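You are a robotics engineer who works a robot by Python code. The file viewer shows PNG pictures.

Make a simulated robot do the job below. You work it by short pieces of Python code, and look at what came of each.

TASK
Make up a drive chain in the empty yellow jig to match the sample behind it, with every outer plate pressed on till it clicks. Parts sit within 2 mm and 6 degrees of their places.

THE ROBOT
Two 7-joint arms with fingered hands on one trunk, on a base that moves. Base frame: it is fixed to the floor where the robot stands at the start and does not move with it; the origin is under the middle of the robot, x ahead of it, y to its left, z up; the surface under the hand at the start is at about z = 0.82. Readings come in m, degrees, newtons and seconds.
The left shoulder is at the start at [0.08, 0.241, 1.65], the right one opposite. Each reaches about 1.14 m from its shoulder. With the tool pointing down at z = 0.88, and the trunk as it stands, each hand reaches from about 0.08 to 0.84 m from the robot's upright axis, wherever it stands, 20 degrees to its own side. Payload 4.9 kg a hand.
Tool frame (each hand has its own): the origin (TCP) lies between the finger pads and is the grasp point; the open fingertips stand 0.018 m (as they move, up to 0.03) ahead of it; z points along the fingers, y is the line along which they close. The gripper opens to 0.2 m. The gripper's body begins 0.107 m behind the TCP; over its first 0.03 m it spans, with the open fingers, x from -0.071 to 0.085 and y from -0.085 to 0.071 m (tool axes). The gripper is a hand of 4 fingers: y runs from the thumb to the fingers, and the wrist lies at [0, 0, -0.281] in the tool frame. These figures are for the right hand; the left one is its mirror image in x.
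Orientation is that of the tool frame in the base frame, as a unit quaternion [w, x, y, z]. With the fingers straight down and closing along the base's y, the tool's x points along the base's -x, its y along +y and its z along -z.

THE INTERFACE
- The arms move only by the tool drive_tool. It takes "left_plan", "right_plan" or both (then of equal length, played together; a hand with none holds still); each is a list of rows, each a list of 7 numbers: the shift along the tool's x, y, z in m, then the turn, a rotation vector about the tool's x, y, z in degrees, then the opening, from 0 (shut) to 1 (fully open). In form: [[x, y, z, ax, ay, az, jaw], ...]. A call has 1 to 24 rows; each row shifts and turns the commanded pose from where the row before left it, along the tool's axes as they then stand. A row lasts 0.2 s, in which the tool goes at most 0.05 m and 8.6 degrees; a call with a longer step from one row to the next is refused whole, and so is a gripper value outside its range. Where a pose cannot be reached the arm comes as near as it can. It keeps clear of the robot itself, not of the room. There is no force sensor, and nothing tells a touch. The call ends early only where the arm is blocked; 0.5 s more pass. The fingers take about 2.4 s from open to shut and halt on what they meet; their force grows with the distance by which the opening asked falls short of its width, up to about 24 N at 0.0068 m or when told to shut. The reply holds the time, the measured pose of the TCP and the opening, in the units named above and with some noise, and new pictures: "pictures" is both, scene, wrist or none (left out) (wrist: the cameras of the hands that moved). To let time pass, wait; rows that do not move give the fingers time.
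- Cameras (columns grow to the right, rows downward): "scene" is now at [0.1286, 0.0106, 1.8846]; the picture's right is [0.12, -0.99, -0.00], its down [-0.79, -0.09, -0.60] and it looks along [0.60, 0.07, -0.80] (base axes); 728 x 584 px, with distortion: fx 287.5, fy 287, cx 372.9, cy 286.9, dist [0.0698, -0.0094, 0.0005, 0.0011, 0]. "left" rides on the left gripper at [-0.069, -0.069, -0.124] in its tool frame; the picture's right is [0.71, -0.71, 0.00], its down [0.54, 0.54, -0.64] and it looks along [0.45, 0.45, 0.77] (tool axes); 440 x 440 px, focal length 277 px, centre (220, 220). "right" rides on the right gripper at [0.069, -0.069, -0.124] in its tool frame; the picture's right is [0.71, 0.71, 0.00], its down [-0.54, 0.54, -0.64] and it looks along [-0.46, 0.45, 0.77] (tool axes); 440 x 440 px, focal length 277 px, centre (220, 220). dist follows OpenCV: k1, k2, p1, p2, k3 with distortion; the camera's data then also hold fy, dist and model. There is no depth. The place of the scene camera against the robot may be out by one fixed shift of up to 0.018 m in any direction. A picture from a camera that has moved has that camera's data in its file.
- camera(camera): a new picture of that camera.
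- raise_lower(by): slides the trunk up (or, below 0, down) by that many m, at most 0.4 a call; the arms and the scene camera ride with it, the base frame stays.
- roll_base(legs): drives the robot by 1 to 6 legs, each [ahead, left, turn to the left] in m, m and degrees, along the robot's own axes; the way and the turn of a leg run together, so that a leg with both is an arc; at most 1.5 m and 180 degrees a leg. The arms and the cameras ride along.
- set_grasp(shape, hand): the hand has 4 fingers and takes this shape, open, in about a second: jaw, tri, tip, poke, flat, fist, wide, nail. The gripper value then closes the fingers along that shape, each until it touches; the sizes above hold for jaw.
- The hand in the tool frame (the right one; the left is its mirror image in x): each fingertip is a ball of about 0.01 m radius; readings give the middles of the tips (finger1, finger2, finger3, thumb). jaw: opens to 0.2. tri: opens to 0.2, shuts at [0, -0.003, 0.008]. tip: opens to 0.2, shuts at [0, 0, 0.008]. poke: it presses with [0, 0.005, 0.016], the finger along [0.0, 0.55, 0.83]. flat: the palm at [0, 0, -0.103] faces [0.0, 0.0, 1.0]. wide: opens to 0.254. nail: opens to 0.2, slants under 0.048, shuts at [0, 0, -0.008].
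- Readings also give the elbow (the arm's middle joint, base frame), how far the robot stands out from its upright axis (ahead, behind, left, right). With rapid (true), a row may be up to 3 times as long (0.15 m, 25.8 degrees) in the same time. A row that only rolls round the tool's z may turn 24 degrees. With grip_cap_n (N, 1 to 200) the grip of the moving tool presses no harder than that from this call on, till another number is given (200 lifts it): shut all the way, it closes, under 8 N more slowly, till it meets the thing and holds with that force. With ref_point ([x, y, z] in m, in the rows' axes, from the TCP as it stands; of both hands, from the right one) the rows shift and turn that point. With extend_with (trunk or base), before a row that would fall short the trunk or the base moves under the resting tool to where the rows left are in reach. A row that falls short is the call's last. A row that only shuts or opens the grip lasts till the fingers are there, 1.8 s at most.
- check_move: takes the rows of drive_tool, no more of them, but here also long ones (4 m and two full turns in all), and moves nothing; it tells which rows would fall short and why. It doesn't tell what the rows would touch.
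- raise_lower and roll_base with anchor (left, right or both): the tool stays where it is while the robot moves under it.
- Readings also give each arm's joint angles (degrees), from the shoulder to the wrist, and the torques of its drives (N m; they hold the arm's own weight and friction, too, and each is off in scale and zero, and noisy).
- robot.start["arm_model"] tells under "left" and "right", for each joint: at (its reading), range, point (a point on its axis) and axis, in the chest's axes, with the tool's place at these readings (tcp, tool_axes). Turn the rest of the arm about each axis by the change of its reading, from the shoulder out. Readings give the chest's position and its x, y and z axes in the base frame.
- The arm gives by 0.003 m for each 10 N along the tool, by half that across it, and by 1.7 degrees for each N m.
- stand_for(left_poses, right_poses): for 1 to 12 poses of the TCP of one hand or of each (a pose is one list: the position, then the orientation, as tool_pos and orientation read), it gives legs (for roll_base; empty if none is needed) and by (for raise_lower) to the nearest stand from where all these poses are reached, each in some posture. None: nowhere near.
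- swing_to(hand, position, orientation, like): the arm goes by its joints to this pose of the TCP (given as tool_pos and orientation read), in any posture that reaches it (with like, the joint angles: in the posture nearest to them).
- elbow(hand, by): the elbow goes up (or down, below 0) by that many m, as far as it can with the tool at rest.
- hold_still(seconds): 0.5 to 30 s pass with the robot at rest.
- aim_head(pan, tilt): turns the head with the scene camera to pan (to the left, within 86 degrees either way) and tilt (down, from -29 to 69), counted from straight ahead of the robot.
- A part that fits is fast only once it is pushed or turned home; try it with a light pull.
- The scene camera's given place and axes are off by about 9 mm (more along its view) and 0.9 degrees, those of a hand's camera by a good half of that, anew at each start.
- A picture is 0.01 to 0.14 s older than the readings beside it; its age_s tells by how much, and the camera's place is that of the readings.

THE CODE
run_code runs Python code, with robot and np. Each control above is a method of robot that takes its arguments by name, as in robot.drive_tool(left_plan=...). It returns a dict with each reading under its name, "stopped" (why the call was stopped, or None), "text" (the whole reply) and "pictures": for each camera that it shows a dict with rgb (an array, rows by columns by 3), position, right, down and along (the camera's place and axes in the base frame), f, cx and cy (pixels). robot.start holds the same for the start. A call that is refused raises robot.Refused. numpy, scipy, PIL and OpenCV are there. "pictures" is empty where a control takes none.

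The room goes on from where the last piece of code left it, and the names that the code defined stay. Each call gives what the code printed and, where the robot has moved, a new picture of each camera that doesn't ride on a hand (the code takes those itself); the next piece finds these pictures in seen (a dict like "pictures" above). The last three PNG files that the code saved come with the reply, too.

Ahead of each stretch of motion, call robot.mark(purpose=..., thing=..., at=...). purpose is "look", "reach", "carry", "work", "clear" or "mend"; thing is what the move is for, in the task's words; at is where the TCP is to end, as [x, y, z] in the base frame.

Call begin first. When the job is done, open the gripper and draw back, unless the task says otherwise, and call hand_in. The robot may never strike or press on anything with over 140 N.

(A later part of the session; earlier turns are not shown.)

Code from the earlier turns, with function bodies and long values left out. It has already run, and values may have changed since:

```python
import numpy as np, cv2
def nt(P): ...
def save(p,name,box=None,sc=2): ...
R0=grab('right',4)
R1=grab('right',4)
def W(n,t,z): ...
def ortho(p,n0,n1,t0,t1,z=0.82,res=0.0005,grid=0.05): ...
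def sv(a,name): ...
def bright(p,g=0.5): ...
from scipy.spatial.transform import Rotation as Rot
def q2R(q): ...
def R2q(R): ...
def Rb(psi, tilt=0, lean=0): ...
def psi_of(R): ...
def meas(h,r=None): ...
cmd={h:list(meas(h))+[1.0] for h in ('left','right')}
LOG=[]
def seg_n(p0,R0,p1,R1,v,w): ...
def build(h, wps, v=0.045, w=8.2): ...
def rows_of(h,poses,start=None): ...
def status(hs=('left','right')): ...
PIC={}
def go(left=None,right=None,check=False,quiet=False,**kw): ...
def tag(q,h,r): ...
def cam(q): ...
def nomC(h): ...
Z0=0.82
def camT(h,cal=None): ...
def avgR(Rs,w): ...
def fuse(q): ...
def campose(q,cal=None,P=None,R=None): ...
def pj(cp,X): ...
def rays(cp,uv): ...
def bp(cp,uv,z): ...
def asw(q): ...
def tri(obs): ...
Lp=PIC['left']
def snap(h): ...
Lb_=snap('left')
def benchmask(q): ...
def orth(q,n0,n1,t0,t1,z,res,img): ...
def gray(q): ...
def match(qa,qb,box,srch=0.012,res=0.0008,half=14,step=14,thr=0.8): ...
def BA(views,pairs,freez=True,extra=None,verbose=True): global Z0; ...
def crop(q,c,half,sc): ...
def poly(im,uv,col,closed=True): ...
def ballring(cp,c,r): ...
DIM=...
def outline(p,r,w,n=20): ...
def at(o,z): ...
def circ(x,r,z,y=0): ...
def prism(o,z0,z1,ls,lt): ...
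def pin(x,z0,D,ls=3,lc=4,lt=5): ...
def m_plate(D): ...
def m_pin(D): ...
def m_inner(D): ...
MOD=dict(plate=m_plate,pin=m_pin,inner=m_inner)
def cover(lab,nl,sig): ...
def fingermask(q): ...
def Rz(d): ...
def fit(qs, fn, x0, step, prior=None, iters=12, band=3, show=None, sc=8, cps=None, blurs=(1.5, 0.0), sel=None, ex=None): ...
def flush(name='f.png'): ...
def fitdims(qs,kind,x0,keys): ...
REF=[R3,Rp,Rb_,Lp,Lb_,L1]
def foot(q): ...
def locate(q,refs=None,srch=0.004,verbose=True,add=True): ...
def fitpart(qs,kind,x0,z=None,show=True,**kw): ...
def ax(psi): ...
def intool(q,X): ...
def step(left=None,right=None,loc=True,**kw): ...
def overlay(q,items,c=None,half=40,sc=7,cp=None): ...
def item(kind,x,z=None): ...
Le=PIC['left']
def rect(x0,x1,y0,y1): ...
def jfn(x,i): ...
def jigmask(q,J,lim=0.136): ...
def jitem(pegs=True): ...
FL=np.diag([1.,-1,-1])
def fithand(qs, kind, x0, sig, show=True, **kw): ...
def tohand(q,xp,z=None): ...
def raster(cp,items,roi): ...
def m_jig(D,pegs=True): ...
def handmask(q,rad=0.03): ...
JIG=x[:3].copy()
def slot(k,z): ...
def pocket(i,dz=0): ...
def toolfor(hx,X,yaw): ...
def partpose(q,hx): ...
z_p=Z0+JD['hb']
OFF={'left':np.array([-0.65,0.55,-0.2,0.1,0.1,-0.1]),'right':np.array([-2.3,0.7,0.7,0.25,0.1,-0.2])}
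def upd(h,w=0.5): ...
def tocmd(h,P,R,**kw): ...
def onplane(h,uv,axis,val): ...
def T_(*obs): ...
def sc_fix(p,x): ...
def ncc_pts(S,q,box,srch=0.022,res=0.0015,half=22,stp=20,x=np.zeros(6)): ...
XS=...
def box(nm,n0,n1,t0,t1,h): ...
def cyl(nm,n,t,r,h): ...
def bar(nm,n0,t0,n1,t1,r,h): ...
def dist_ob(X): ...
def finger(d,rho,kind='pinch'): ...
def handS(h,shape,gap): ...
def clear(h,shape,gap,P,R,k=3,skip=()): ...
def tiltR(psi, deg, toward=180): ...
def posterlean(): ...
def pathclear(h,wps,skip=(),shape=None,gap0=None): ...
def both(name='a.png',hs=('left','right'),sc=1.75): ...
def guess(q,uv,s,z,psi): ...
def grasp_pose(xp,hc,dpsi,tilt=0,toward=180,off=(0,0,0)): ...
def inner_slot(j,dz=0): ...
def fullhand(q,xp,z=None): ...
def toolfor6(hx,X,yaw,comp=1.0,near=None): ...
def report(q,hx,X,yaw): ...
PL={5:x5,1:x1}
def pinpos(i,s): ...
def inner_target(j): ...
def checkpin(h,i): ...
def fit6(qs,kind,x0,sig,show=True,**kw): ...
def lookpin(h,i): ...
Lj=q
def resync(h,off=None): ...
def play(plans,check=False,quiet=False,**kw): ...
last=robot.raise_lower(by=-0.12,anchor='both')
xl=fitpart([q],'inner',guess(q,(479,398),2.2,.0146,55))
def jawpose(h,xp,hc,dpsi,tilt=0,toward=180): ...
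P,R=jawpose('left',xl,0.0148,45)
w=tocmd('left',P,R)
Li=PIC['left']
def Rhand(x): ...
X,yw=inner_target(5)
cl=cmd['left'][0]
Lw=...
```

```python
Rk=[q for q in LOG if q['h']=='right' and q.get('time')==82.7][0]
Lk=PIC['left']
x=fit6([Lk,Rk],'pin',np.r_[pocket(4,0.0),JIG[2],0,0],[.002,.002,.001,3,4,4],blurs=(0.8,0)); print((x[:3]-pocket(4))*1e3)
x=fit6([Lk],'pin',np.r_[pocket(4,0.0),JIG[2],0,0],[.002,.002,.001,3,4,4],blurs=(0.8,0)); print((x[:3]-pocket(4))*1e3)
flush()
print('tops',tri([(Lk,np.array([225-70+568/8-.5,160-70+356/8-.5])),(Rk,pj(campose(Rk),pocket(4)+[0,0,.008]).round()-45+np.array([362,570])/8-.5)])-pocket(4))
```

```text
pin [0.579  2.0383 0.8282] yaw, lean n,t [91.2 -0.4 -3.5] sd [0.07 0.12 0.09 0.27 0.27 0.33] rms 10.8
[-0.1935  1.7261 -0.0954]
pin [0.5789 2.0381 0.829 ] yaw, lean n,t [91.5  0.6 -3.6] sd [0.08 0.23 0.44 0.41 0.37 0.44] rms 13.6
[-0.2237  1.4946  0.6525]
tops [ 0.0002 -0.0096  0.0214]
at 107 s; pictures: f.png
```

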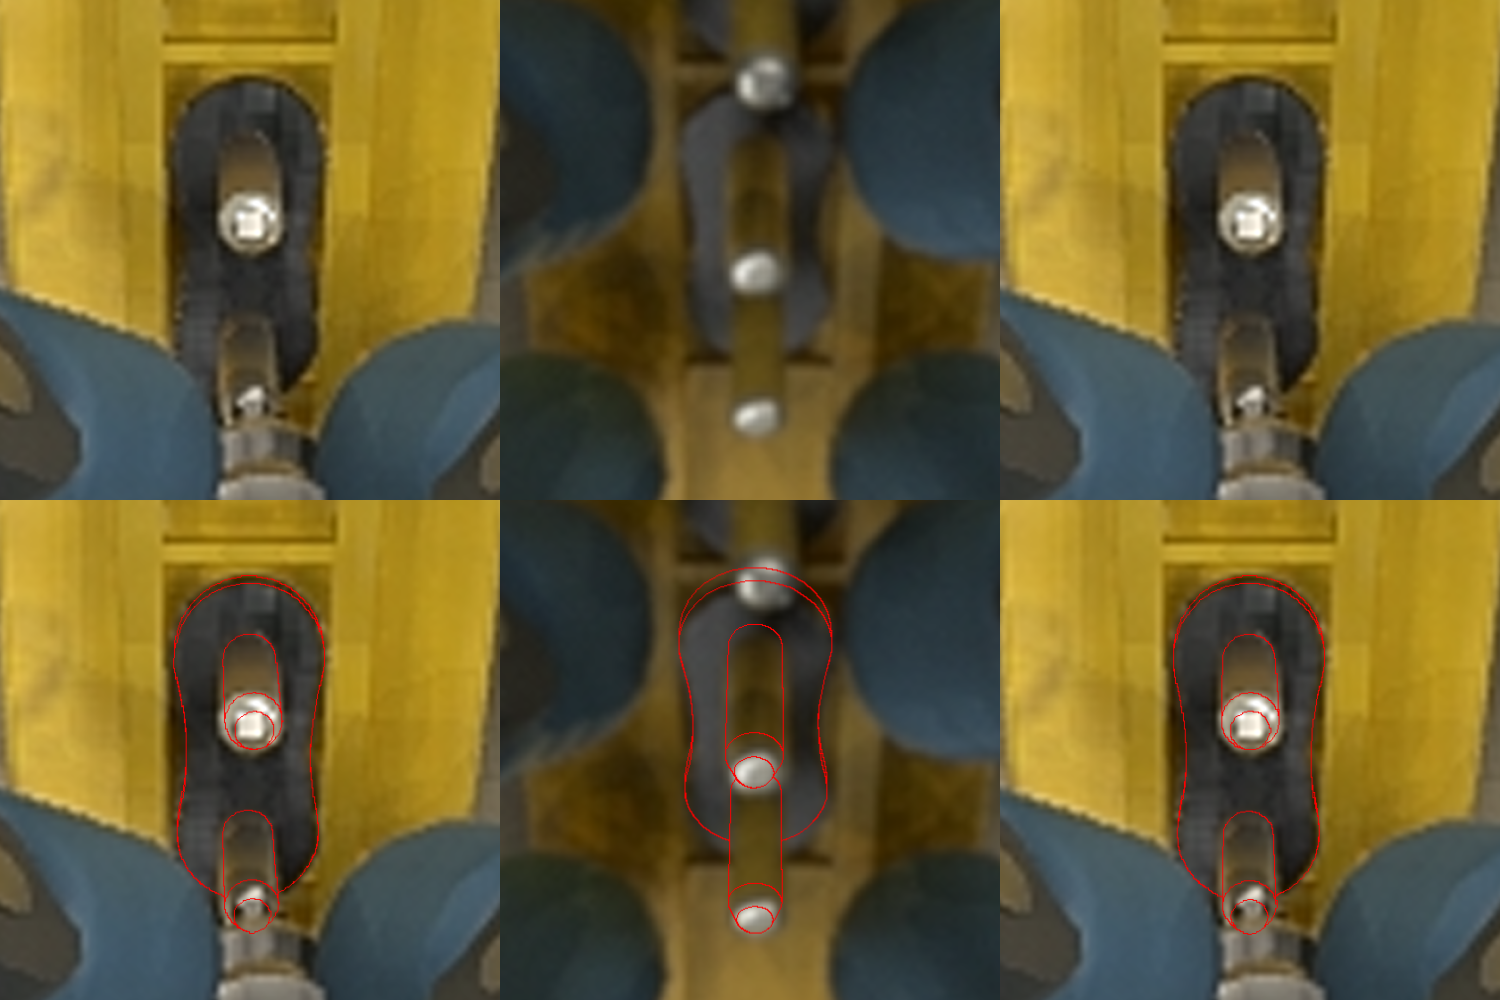

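```python
def fingermask(q,k=5):
    a=cv2.GaussianBlur(q['rgb'].astype(np.float32),(0,0),0.7)+2
    m=((a[...,2]/a[...,0]>1.25)&(a[...,1]/a[...,0]>1.15)).astype(np.uint8)
    m=cv2.morphologyEx(m,cv2.MORPH_OPEN,np.ones((5,5),np.uint8))
    return cv2.dilate(m,cv2.getStructuringElement(cv2.MORPH_ELLIPSE,(k,k)))>0
Lk.pop('fm',None)
for p0_ in (-6,-12,-16):
    hl=fithand([Lk],'inner',[.0035,.002,.0176,-45.4,0,p0_],[.003,.003,.003,10,1.5,10],band=2,blurs=(0.6,0))
flush()
```

```text
in hand [ 3.35  1.73 17.63] [-45.    0.2  -7.7] sd [0.26 0.26 0.38 0.52 0.63 0.61] rms 13.0
in hand [ 4.21  2.53 18.8 ] [-45.    0.2  -8.9] sd [0.3  0.27 0.44 0.46 0.53 0.65] rms 12.7
in hand [ 3.72  2.05 18.05] [-45.8   0.8  -8.3] sd [0.33 0.32 0.49 0.56 0.8  0.64] rms 12.8
at 107 s; pictures: f.png
```

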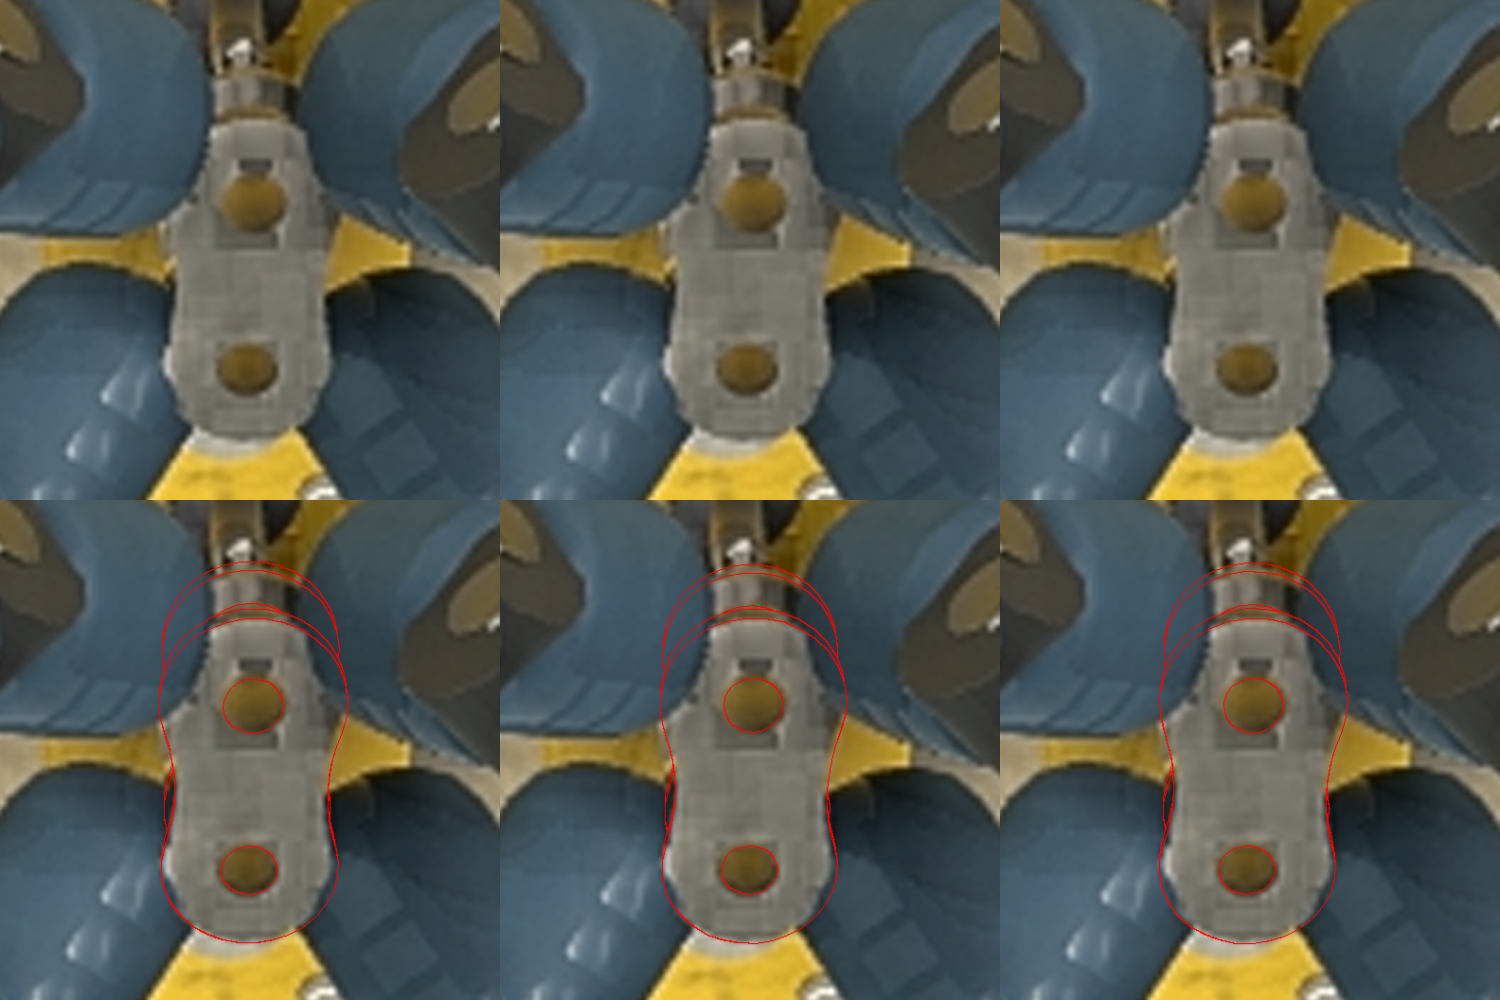

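```python
PIV=dict(inner=0.0146,pin=0.010,plate=0.0024)
def fithand(qs,kind,x0,sig,show=True,init=None,**kw):
    sh=MOD[kind](DIM); x0=np.array(x0,float); cp=camT(qs[0]['h']); pv=np.array([0,0,PIV[kind]])
    xi=x0 if init is None else np.array(init,float)
    c0=xi[:3]+Rhand(xi)@pv; d=(c0-cp[0])/np.linalg.norm(c0-cp[0]); a=cp[1][:,0]-d*(d@cp[1][:,0]); a/=np.linalg.norm(a); M=np.stack([a,np.cross(d,a),d],1)
    def conv(y): x=np.array(y,float); x[:3]=c0+M@y[:3]-Rhand(x)@pv; return x
    def fn(y,i): x=conv(y); return [(sh,x[:3],Rhand(x))]
    kw.setdefault('blurs',(1.0,0.0)); kw.setdefault('iters',15)
    y,sd,rms=fit(qs,fn,np.r_[0,0,0,xi[3:]],[2e-4,2e-4,1.6e-3,1.0,1.6,1.8],prior=lambda y:(conv(y)-x0)/sig,cps=[cp]*len(qs),show=show,**kw)
    x=conv(y); print('in hand',(x[:3]*1e3).round(2),x[3:].round(1),'sd',(sd*[1e3,1e3,1e3,1,1,1]).round(2),'rms %.1f'%rms); return x
for p0_ in (-6,-12,-16):
    hl=fithand([Lk],'inner',[.0035,.002,.0176,-45.4,0,p0_],[.003,.003,.003,10,1.5,10],band=2)
flush()
```

```text
in hand [ 4.06  2.38 18.63] [-45.    0.2  -8.6] sd [0.09 0.09 1.02 0.49 0.75 0.9 ] rms 12.7
in hand [ 4.38  2.77 19.15] [-45.7   0.3  -9.1] sd [0.11 0.09 1.04 0.61 1.07 0.95] rms 12.8
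in hand [ 4.08  2.7  18.75] [-46.2   0.1  -9.1] sd [0.1  0.09 1.04 0.57 1.1  0.95] rms 12.9
at 107 s; pictures: f.png
```

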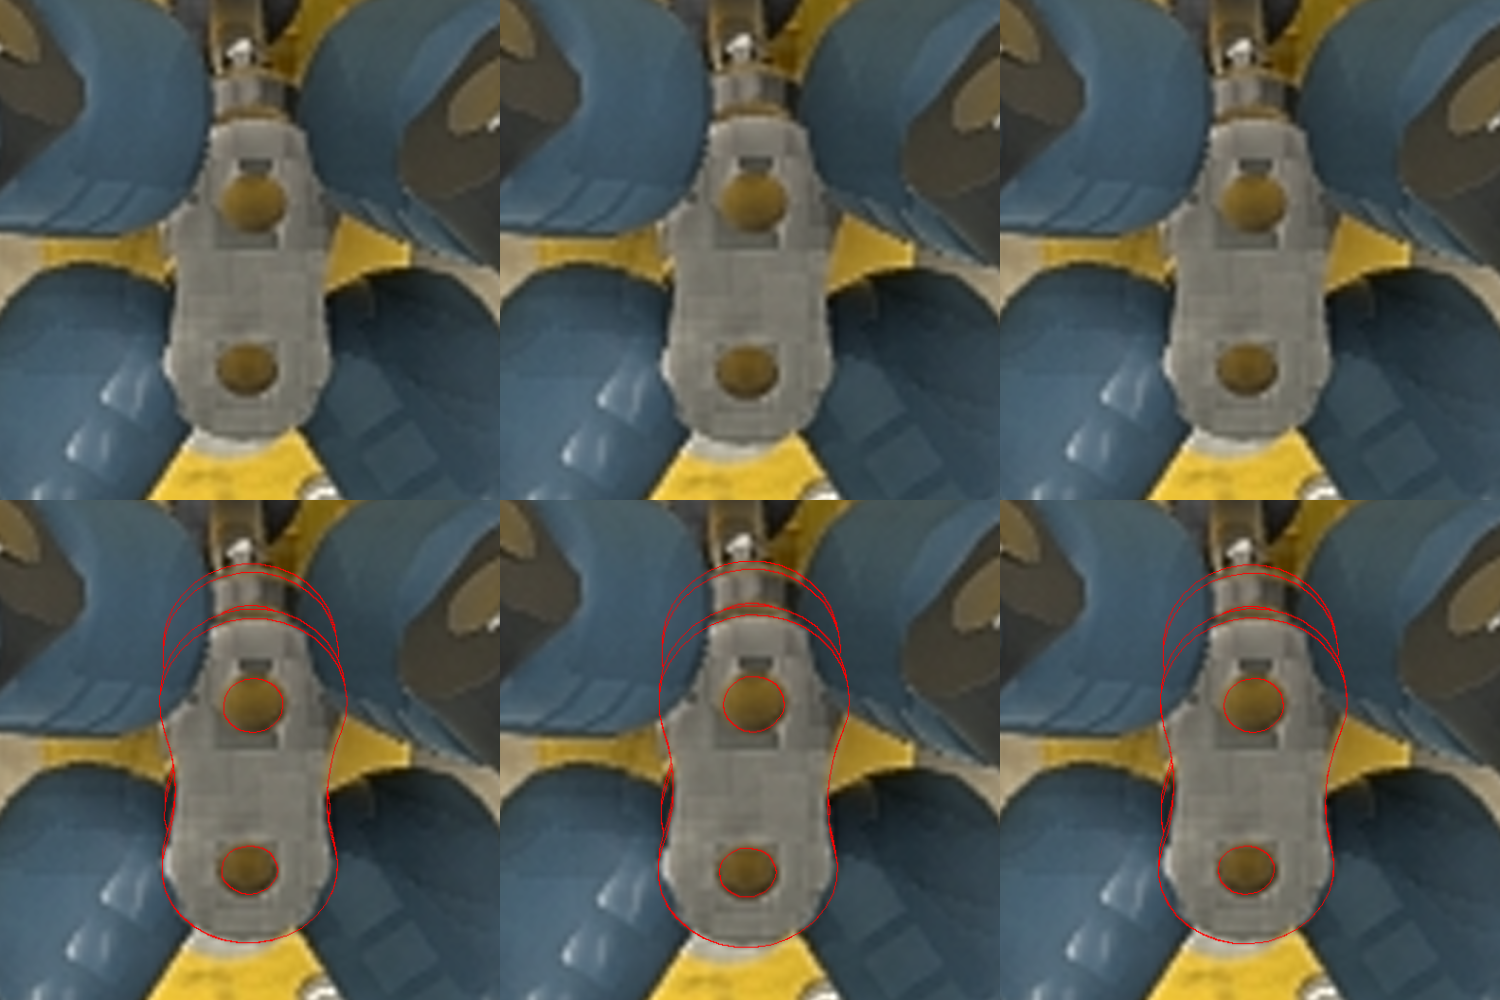

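```python
hl=np.array([.0043,.0027,.019,-45.5,0.2,-9.5])
X[1]+=0.0001
P,R=toolfor6(hl,X+[0,0,0.023],yw,1.0,near=cmd['left'][1])
step(left=tocmd('left',P,R,n=3)); upd('left')
hl=fithand([PIC['left']],'inner',hl,[.002,.002,.002,10,1.5,4],band=2); flush()
e=report(PIC['left'],hl,X,yw)
sv(overlay(PIC['left'],[jitem(),item('pin',PL[5],z_p),item('pin',PL[4],z_p)],c=(225,180),half=60,sc=8),'a.png')
```

```text
t 108.5 chest z 1.415
left p [0.5784 2.0552 0.8733] err mm [-2.6  2.4  0.7] psi 135.8 rot err [0.2  0.32 0.16] gap 0.0223 q [52.2, 40.0, -96.4, 116.0, 46.3, -97.5, 106.6]
    tips [[-0.0195, 0.0003, 0.0081], [-0.0003, 0.0198, 0.0085], [0.0196, -0.0003, 0.0068], [-0.0001, -0.0216, 0.0075]]
left located n 9 med 0.33 corr [-0.23 -0.37 -0.16  0.    0.    0.03] P [0.5791 2.0546 0.8737] P-cmd [-1.95  1.72  1.05] [0.16 0.33 0.19]
in hand [ 4.31  3.41 19.56] [-45.8  -1.7  -9.6] sd [0.08 0.07 0.45 0.49 0.88 0.52] rms 8.8
part-target mm [-0.68  1.18 22.77] yaw err -0.31 lean n,t [-1.5 -0.3]
at 109 s; pictures: scene, f.png, a.png
```

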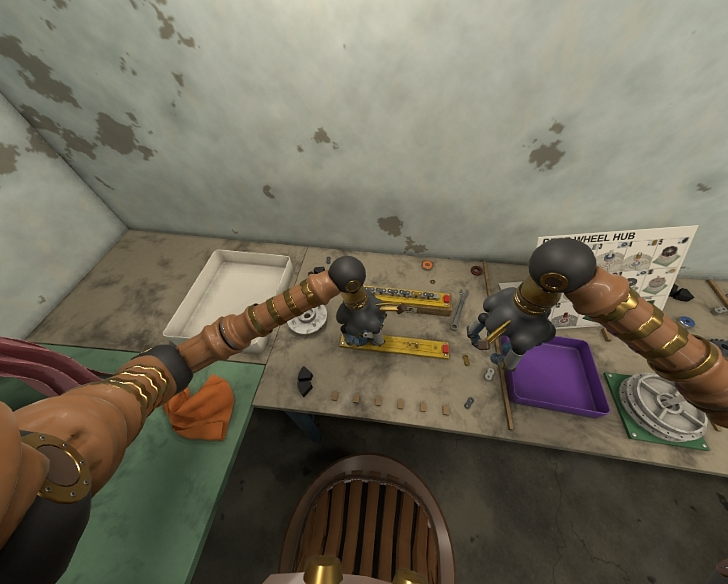

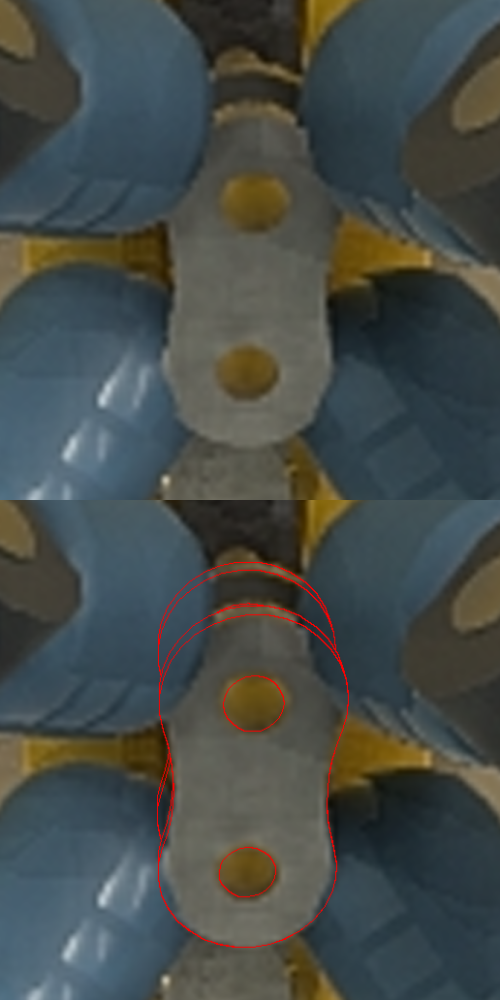

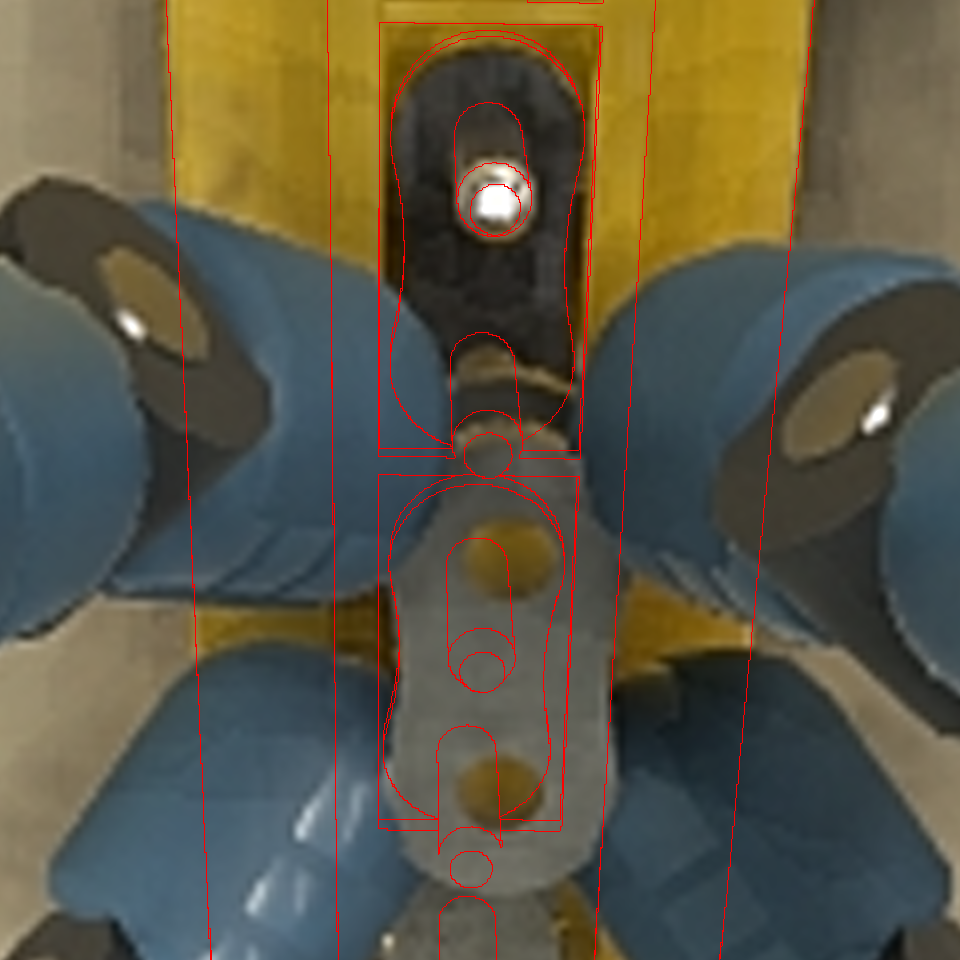

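```python
c=cmd['left'][0]+[0.0007,-0.0011,0]
step(left=[dict(p=c+[0,0,-0.0005]),dict(p=c+[0,0,-0.006],n=3),dict(p=c+[0,0,-0.011],n=2)])
hl=fithand([PIC['left']],'inner',hl,[.002,.002,.002,10,1.5,4],band=2); flush()
e=report(PIC['left'],hl,X,yw)
sv(overlay(PIC['left'],[jitem(),item('pin',PL[5],z_p),item('pin',PL[4],z_p)],c=(225,180),half=60,sc=8),'a.png')
```

```text
t 110.2 chest z 1.415
left p [0.5805 2.0551 0.861 ] err mm [-1.2  3.3 -0.6] psi 135.8 rot err [0.08 0.21 0.17] gap 0.0224 q [52.5, 39.4, -97.1, 114.8, 45.5, -96.4, 105.8]
    tips [[-0.0199, -0.0015, 0.008], [0.0001, 0.0195, 0.0077], [0.0206, -0.0003, 0.0087], [-0.0001, -0.0216, 0.0075]]
left located n 6 med 0.16 corr [-0.07 -0.32  0.67  0.    0.01  0.01] P [0.5806 2.0538 0.862 ] P-cmd [-1.17  2.07  0.34] [0.1  0.28 0.27]
in hand [ 4.79  3.49 19.8 ] [-46.2  -2.3  -9.7] sd [0.08 0.09 0.52 0.47 0.8  0.67] rms 9.7
part-target mm [ 0.52  0.76 10.76] yaw err -0.62 lean n,t [-2.2 -0.3]
at 110 s; pictures: scene, f.png, a.png
```

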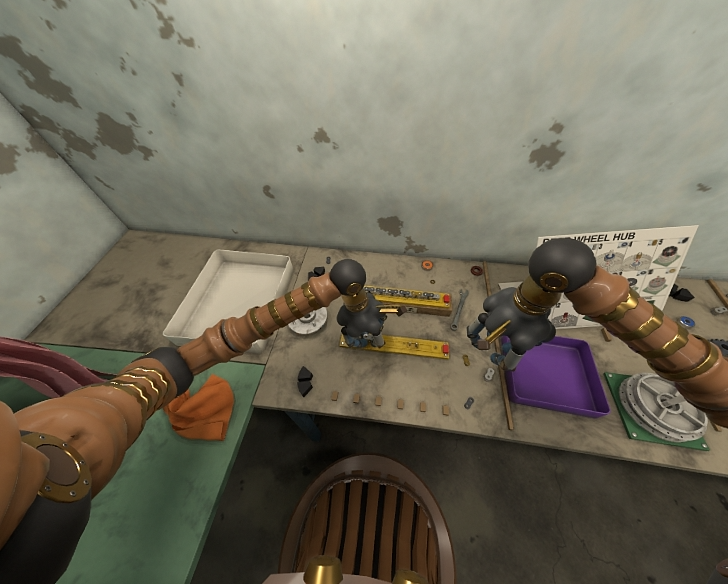

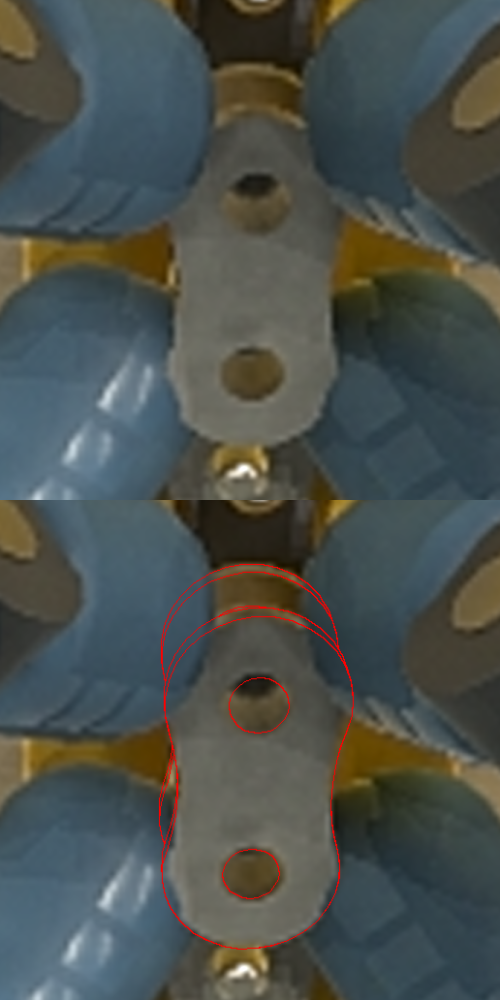

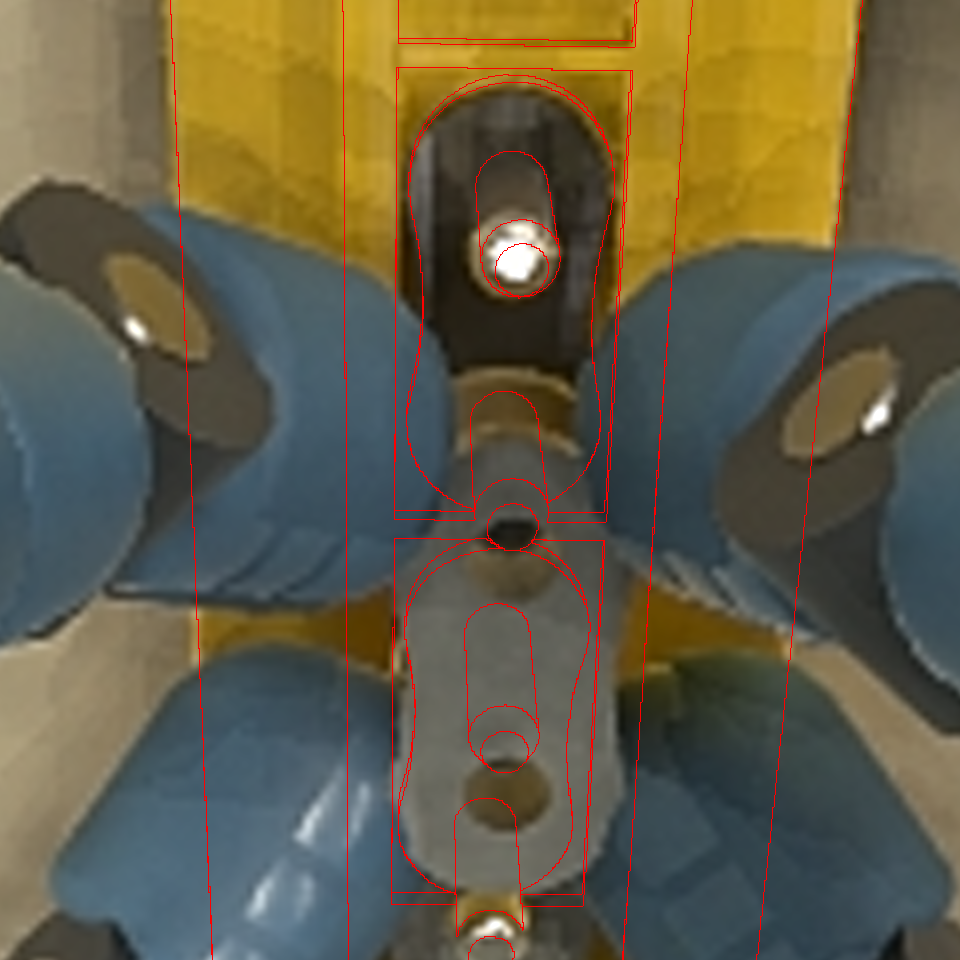

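```python
c=cmd['left'][0]+[-0.0005,-0.0013,0]
go(left=[dict(p=c+[0,0,-0.002],n=2),dict(p=c+[0,0,-0.0062],n=2)],quiet=True)
robot.mark(purpose="clear",thing="inner link",at=list(W(*(c+[0,0,0.03]))))
step(left=dict(g=0.19))
def lookinner(h,j):
    q=PIC[h]; X=inner_slot(j)
    x=fit6([q],'inner',np.r_[X,JIG[2],0,0],[.002,.002,.003,3,2,3],blurs=(0.8,0),show=False); print((x[:3]-X)*1e3)
    qq=bright(q,0.75); c=pj(campose(q),X+[0,0,.008])
    its=[jitem()]+[(m_pin(DIM),pocket(i),Rz(JIG[2])) for i in PL]+[(m_inner(DIM),X,Rz(JIG[2]))]
    sv(np.hstack([overlay(qq,its,c=c,half=70,sc=5),crop(qq,c,70,5)[0]]),'a.png'); return x
lookinner('left',5)
```

```text
t 112.8 chest z 1.415
left p [0.5783 2.054  0.8557] err mm [-2.9  3.5  0.3] psi 135.9 rot err [0.2  0.21 0.24] gap 0.0374 q [52.8, 39.1, -97.7, 114.4, 45.0, -95.9, 105.5]
    tips [[-0.0288, 0.0, 0.0085], [-0.0001, 0.0283, 0.0079], [0.0285, -0.0015, 0.0079], [-0.0003, -0.0273, 0.0083]]
left located n 22 med 0.24 corr [ 0.97 -0.13  0.44 -0.01 -0.01 -0.02] P [0.5794 2.0531 0.8562] P-cmd [-1.84  2.66  0.82] [0.1  0.26 0.23]
inner [0.5786 2.0565 0.8289] yaw, lean n,t [91.1 -1.1 -0.7] sd [0.11 0.16 0.25 0.28 0.5  0.48] rms 9.4
[-0.4002  0.9068 -1.8295]
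at 113 s; pictures: scene, a.png
```

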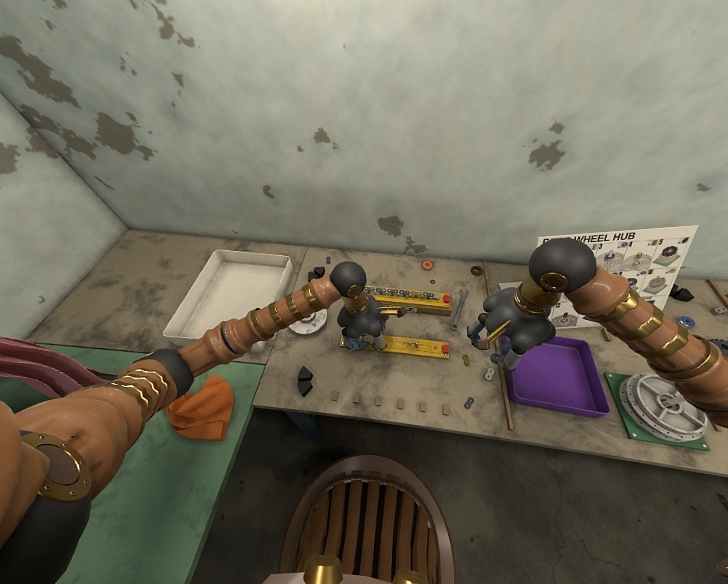

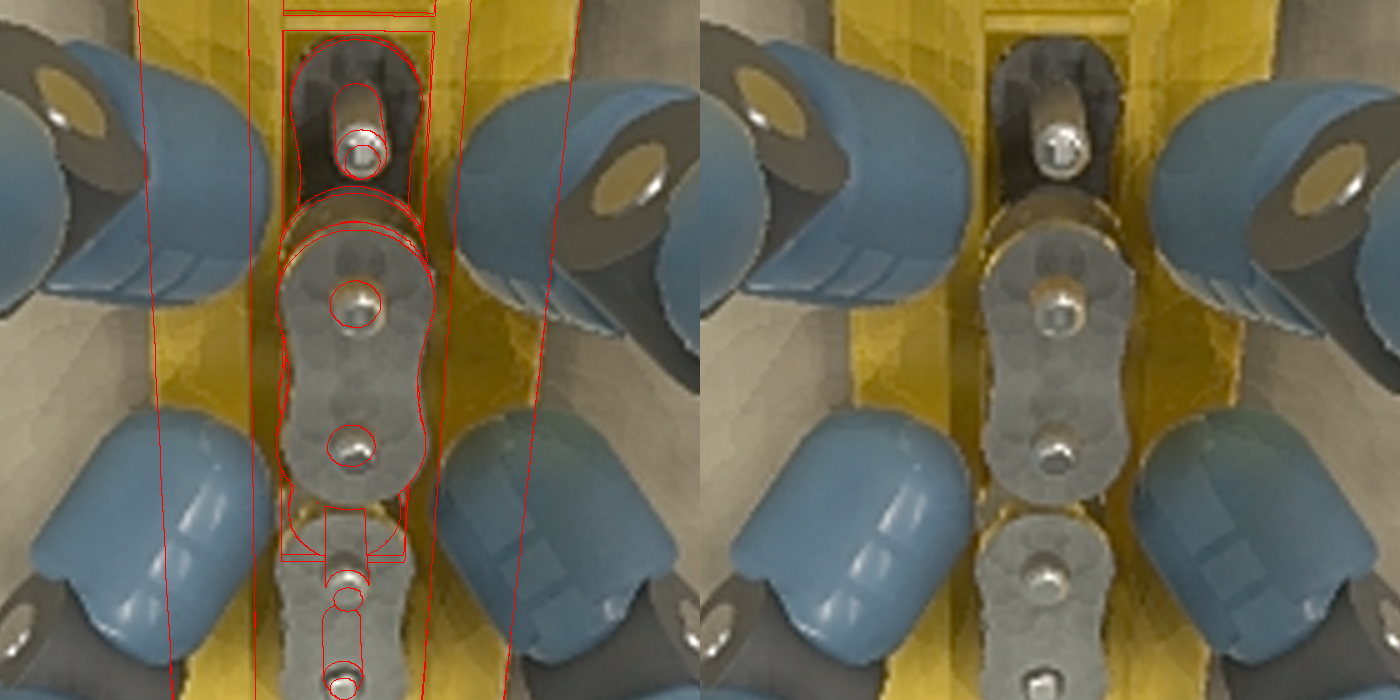

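```python
def byt(h,t): return [q for q in LOG if q['h']==h and q.get('time')==t][0]
for q in LOG: q.pop('fm',None)
def fitdims2(groups,kind,keys,z=None):
    qs=[q for g,_ in groups for q in g]; gi=[k for k,(g,_) in enumerate(groups) for q in g]; ng=len(groups)
    def fn(x,i):
        D=dict(DIM); D.update(zip(keys,x[3*ng:])); y=x[3*gi[i]:3*gi[i]+3]; return [(MOD[kind](D),np.array([y[0],y[1],Z0]),Rz(y[2]))]
    d0=np.array([DIM[k] for k in keys])
    x,sd,rms=fit(qs,fn,np.r_[np.concatenate([x0 for _,x0 in groups]),d0],[2e-4,2e-4,1]*ng+[3e-4]*len(keys),prior=lambda x:(x[3*ng:]-d0)/0.001,blurs=(0,),iters=10)
    print({k:round(float(v)*1e3,2) for k,v in zip(keys,x[3*ng:])},(sd[3*ng:]*1e3).round(2),rms)
fitdims2([([byt('left',54.6),byt('left',56.2)],[.815,2.1957,70.5]),([Lj,byt('left',93.8)],[.9193,1.991,34.5]),([byt('left',100.5)],[.8674,2.0407,58.4])],'inner',['p','ri','wi','hi','rhi','th'])
fitdims2([([byt('left',54.6),Lj],[.764,2.194,108]),([Lj],[.899,2.2569,10.2])],'plate',['p','r','w','rh','th'])
fitdims2([([Lp,Lb_],[.4876,2.096,144.9]),([Le,byt('left',28.3)],[.5155,2.0197,134])],'pin',['p','r','w','rp','H','c','rt','th'])
```

```text
{'p': 19.3, 'ri': 9.01, 'wi': 7.58, 'hi': 14.39, 'rhi': 3.19, 'th': 2.36} [0.03 0.02 0.03 0.06 0.02 0.12] 9.36847574420975
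{'p': 19.35, 'r': 7.82, 'w': 6.35, 'rh': 3.1, 'th': 1.93} [0.07 0.04 0.07 0.05 0.08] 7.247091823084345
{'p': 19.19, 'r': 7.9, 'w': 6.6, 'rp': 2.83, 'H': 22.08, 'c': 1.91, 'rt': 1.88, 'th': 2.15} [0.04 0.04 0.06 0.03 0.14 0.12 0.06 0.15] 7.590737961936773
at 113 s; pictures: none, as the robot has not moved
```

```python
DIM.update(ri=0.00905,wi=0.0076,hi=0.0144,rhi=0.00315,rp=0.0028,H=0.0224,c=0.002,rt=0.0019,th=0.0023,rh=0.0031,w=0.0065,p=0.01912)
PL[4]=np.r_[pocket(4)[:2],JIG[2]]
c=cmd['left'][0]
robot.mark(purpose="clear",thing="inner link",at=list(W(0.5,2.15,1.02)))
go(left=[dict(p=c+[0,0,0.04],n=2),dict(p=[0.50,2.17,1.02],R=Rb(125),g=0.17)],quiet=True)
def basepose(r=None):
    x,y,hd=(r or last)['robot x, y, heading']; return nt(np.array([x,y,0])),hd+39.4
def drive(n,t,hd=0.0):
    global last
    b0,h0=basepose(); m0={h:(meas(h)) for h in cmd}
    d=Rz(-h0)@(np.array([n,t,0])-b0); k=int(np.ceil(np.linalg.norm(d)/1.5)); turn=hd-h0
    if abs(turn)<0.6: turn=0
    d=Rz(-turn/2)@d
    last=robot.roll_base(legs=[[float(d[0]/k),float(d[1]/k),float(turn/k)]]*k); b1,h1=basepose()
    print('base',b1,round(h1,2),last['stopped'],'t',last['time'])
    for h in cmd:
        p1,R1_=meas(h); dR=Rz(psi_of(R1_)-psi_of(m0[h][1])); off=m0[h][0]-cmd[h][0]
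        cmd[h][0]=np.r_[(p1-dR@off)[:2],cmd[h][0][2]]; cmd[h][1]=dR@cmd[h][1]
    return last
print(nt(np.array(last['left_elbow'])),nt(np.array(last['right_elbow'])))
robot.mark(purpose="reach",thing="pin links at the bench's right end",at=list(W(0.424,0.56,0.84)))
drive(0.045,0.51)
S5=last['pictures']['scene']
for h in cmd: snap(h)
both(); sv(ortho(sc_fix(S5,XS),0.36,0.95,0.25,1.05,Z0,res=0.0007),'b.png')
```

```text
[0.3502 2.533  1.1513] [0.3086 1.4178 1.1681]
base [0.0528 0.5212 0.    ] 0.1 None t 122.6
at 123 s; pictures: scene, a.png, b.png
```

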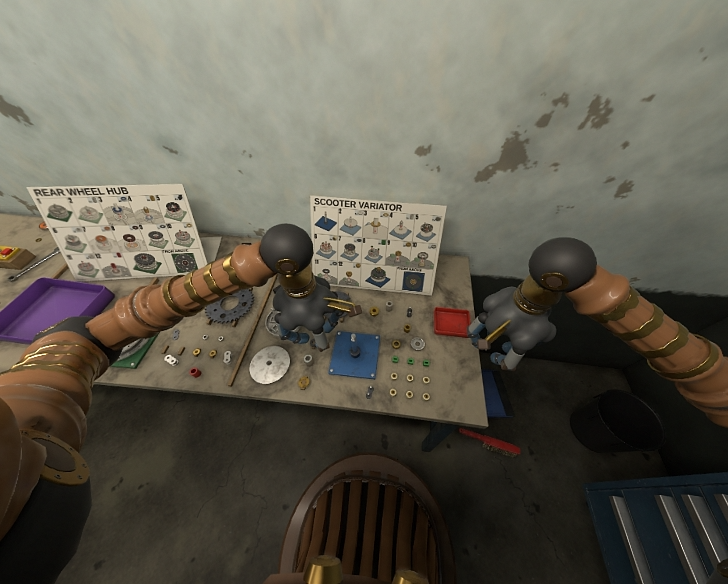

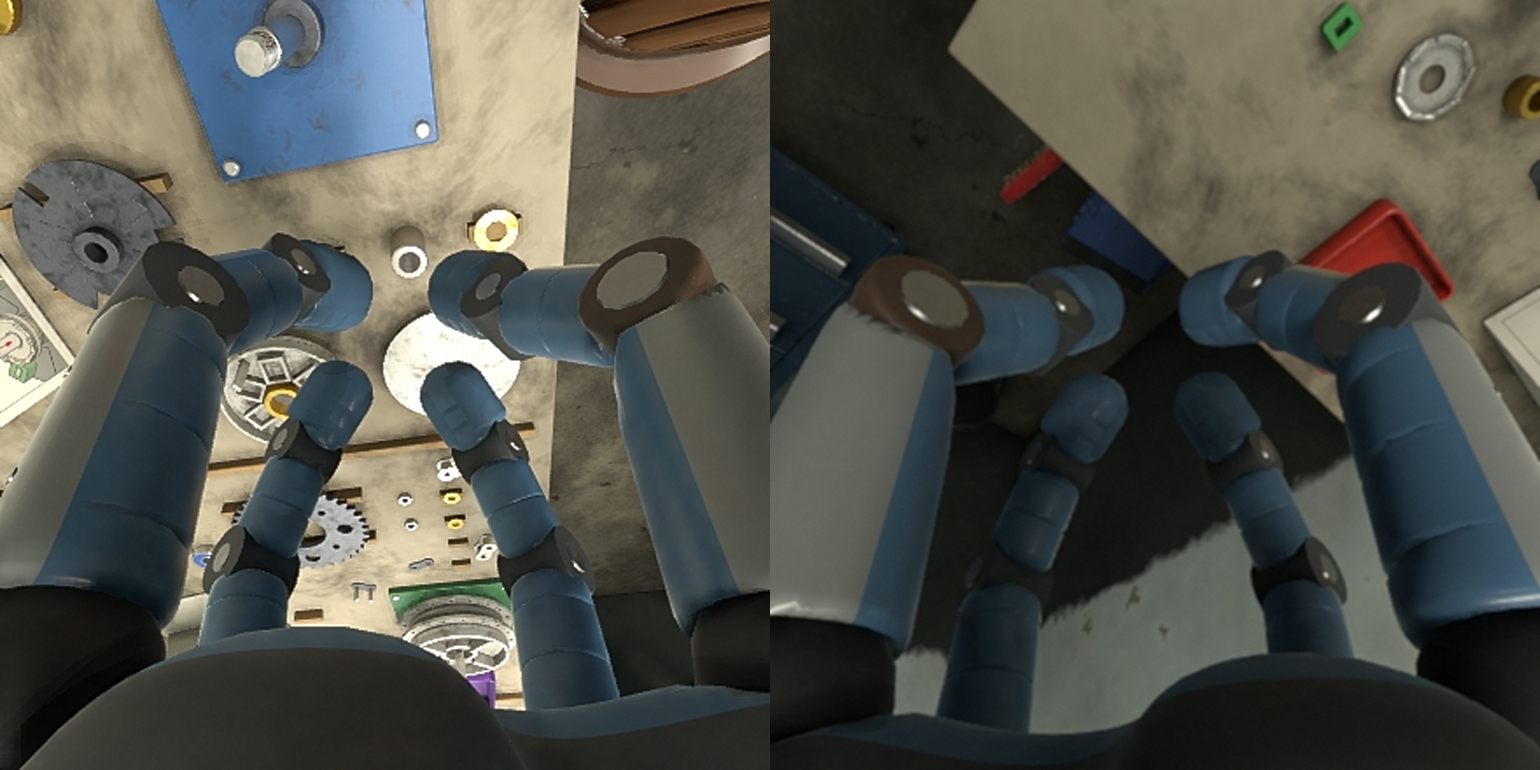

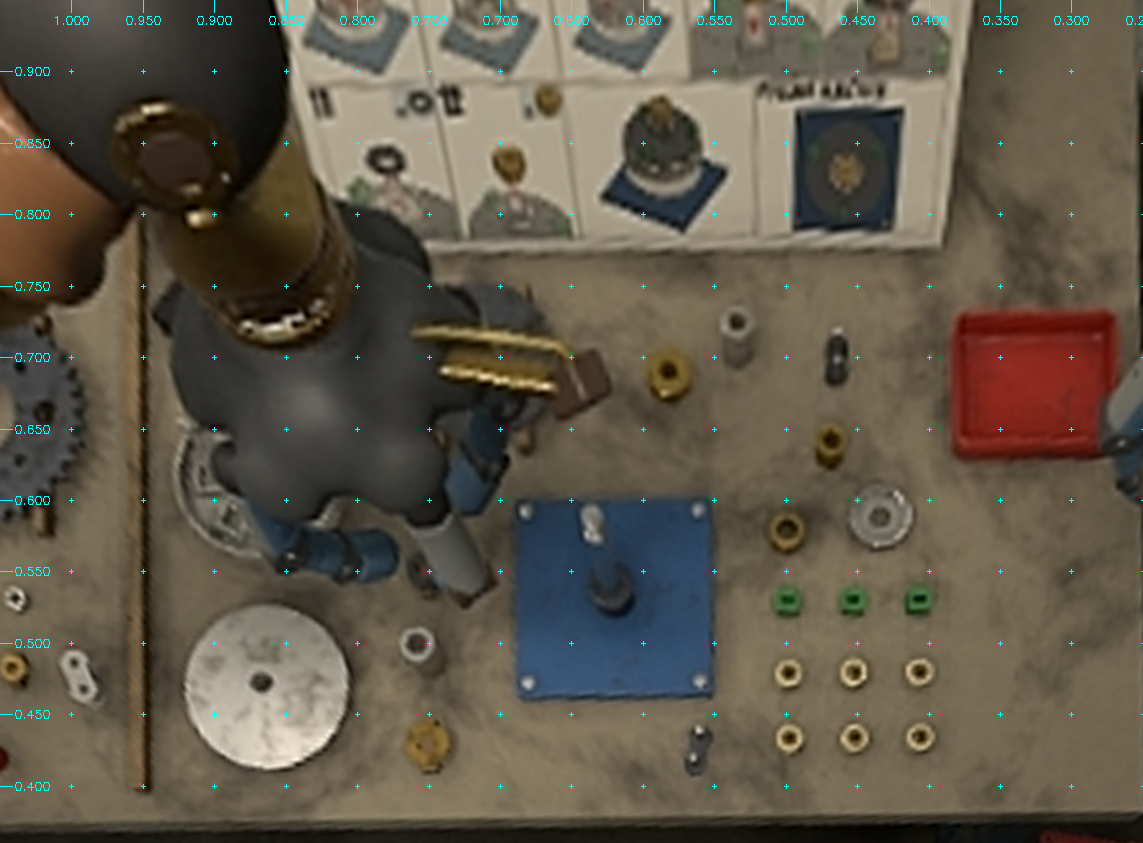

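```python
REF.append(R0); REF.append(R1)
for h in cmd: locate(PIC[h])
Lw=[dict(p=[0.424,0.565,1.0],R=Rb(125)),tocmd('left',[0.424,0.56,0.882],Rb(125))]
Rw=[dict(p=[0.685,0.455,0.95],R=Rb(135)),tocmd('right',[0.698,0.465,0.882],Rb(135),n=2)]
pathclear('left',Lw); pathclear('right',Rw); go(Lw,Rw,check=True)
```

```text
left located n 65 med 0.29 corr [ 0.25  0.34 -0.98 -0.23 -0.02  0.12] P [0.4924 0.7003 1.0191] P-cmd [-0.74  2.83 -0.93] [-0.37  0.19  0.25]
right located n 212 med 0.13 corr [ 0.83  0.53 -0.16  0.05 -0.05  0.11] P [0.5104 0.2796 1.0246] P-cmd [-3.2   1.91  2.52] [-0.43 -0.48 -0.19]
left path clearance (31.5, 'shaft', 'row', 6, 'of', 7) low 44.0
right path clearance (31.2, 'sl2', 'row', 7, 'of', 8) low 44.0
every row is in reach
left fingertips at the last pose, as now bent (base frame): [[0.681, 0.137, 0.873], [0.709, 0.161, 0.873], [0.685, 0.189, 0.873], [0.656, 0.165, 0.873]]
right fingertips at the last pose, as now bent (base frame): [[0.831, -0.061, 0.873], [0.859, -0.085, 0.873], [0.836, -0.115, 0.874], [0.806, -0.09, 0.873]]
at 123 s; pictures: scene
```

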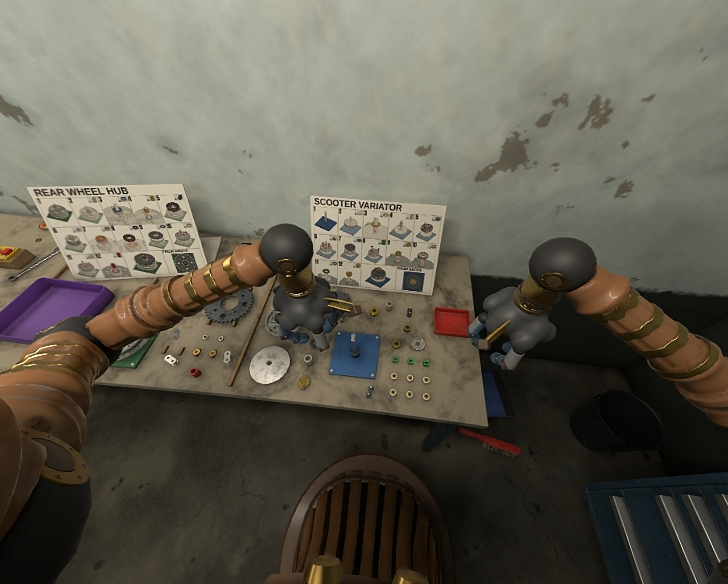

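```python
step(Lw,Rw); upd('left',.7); upd('right',.7)
print(nt(np.array(last['left_elbow'])),nt(np.array(last['right_elbow'])))
xl=fitpart([PIC['left']],'pin',[.424,.56,-10],blurs=(2.5,1,0)); xr=fitpart([PIC['right']],'pin',[.698,.465,0],blurs=(2.5,1,0)); flush(); both()
```

```text
t 125.3 chest z 1.414
left p [0.4244 0.5585 0.881 ] err mm [-1.  -0.1 -0.1] psi 125.0 rot err [-0.    0.35  0.2 ] gap 0.033 q [38.0, 61.5, -117.2, 131.3, 51.4, -90.5, 135.0]
    tips [[-0.026, -0.0001, 0.0076], [-0.0001, 0.026, 0.0078], [0.0256, 0.0004, 0.0085], [0.0003, -0.0272, 0.0087]]
right p [0.7    0.4608 0.882 ] err mm [-1.3 -2.9  3. ] psi 134.7 rot err [-0.47 -0.54 -0.33] gap 0.0339 q [32.6, 64.6, -98.2, 96.2, 62.9, -85.4, 21.9]
    tips [[0.0273, -0.0003, 0.0078], [-0.0004, 0.0259, 0.0087], [-0.0269, 0.0007, 0.0084], [-0.0001, -0.0271, 0.0078]]
left located n 42 med 0.21 corr [ 0.49  0.38 -0.2  -0.02  0.01  0.04] P [0.4248 0.5585 0.8809] P-cmd [-0.62 -0.18 -0.26] [-0.09  0.35  0.31]
right located n 67 med 0.17 corr [ 0.16  0.71 -0.72  0.01 -0.    0.  ] P [0.6999 0.4623 0.8809] P-cmd [-1.42 -1.36  1.93] [-0.5  -0.57 -0.26]
[0.4601 0.9719 1.1863] [0.4925 0.1011 1.2191]
pin [  0.4266   0.5611 -14.5411] sd [0.13 0.07 0.48] rms 9.1
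pin [ 0.697   0.4642 -3.1941] sd [0.08 0.06 0.32] rms 6.9
at 125 s; pictures: scene, f.png, a.png
```

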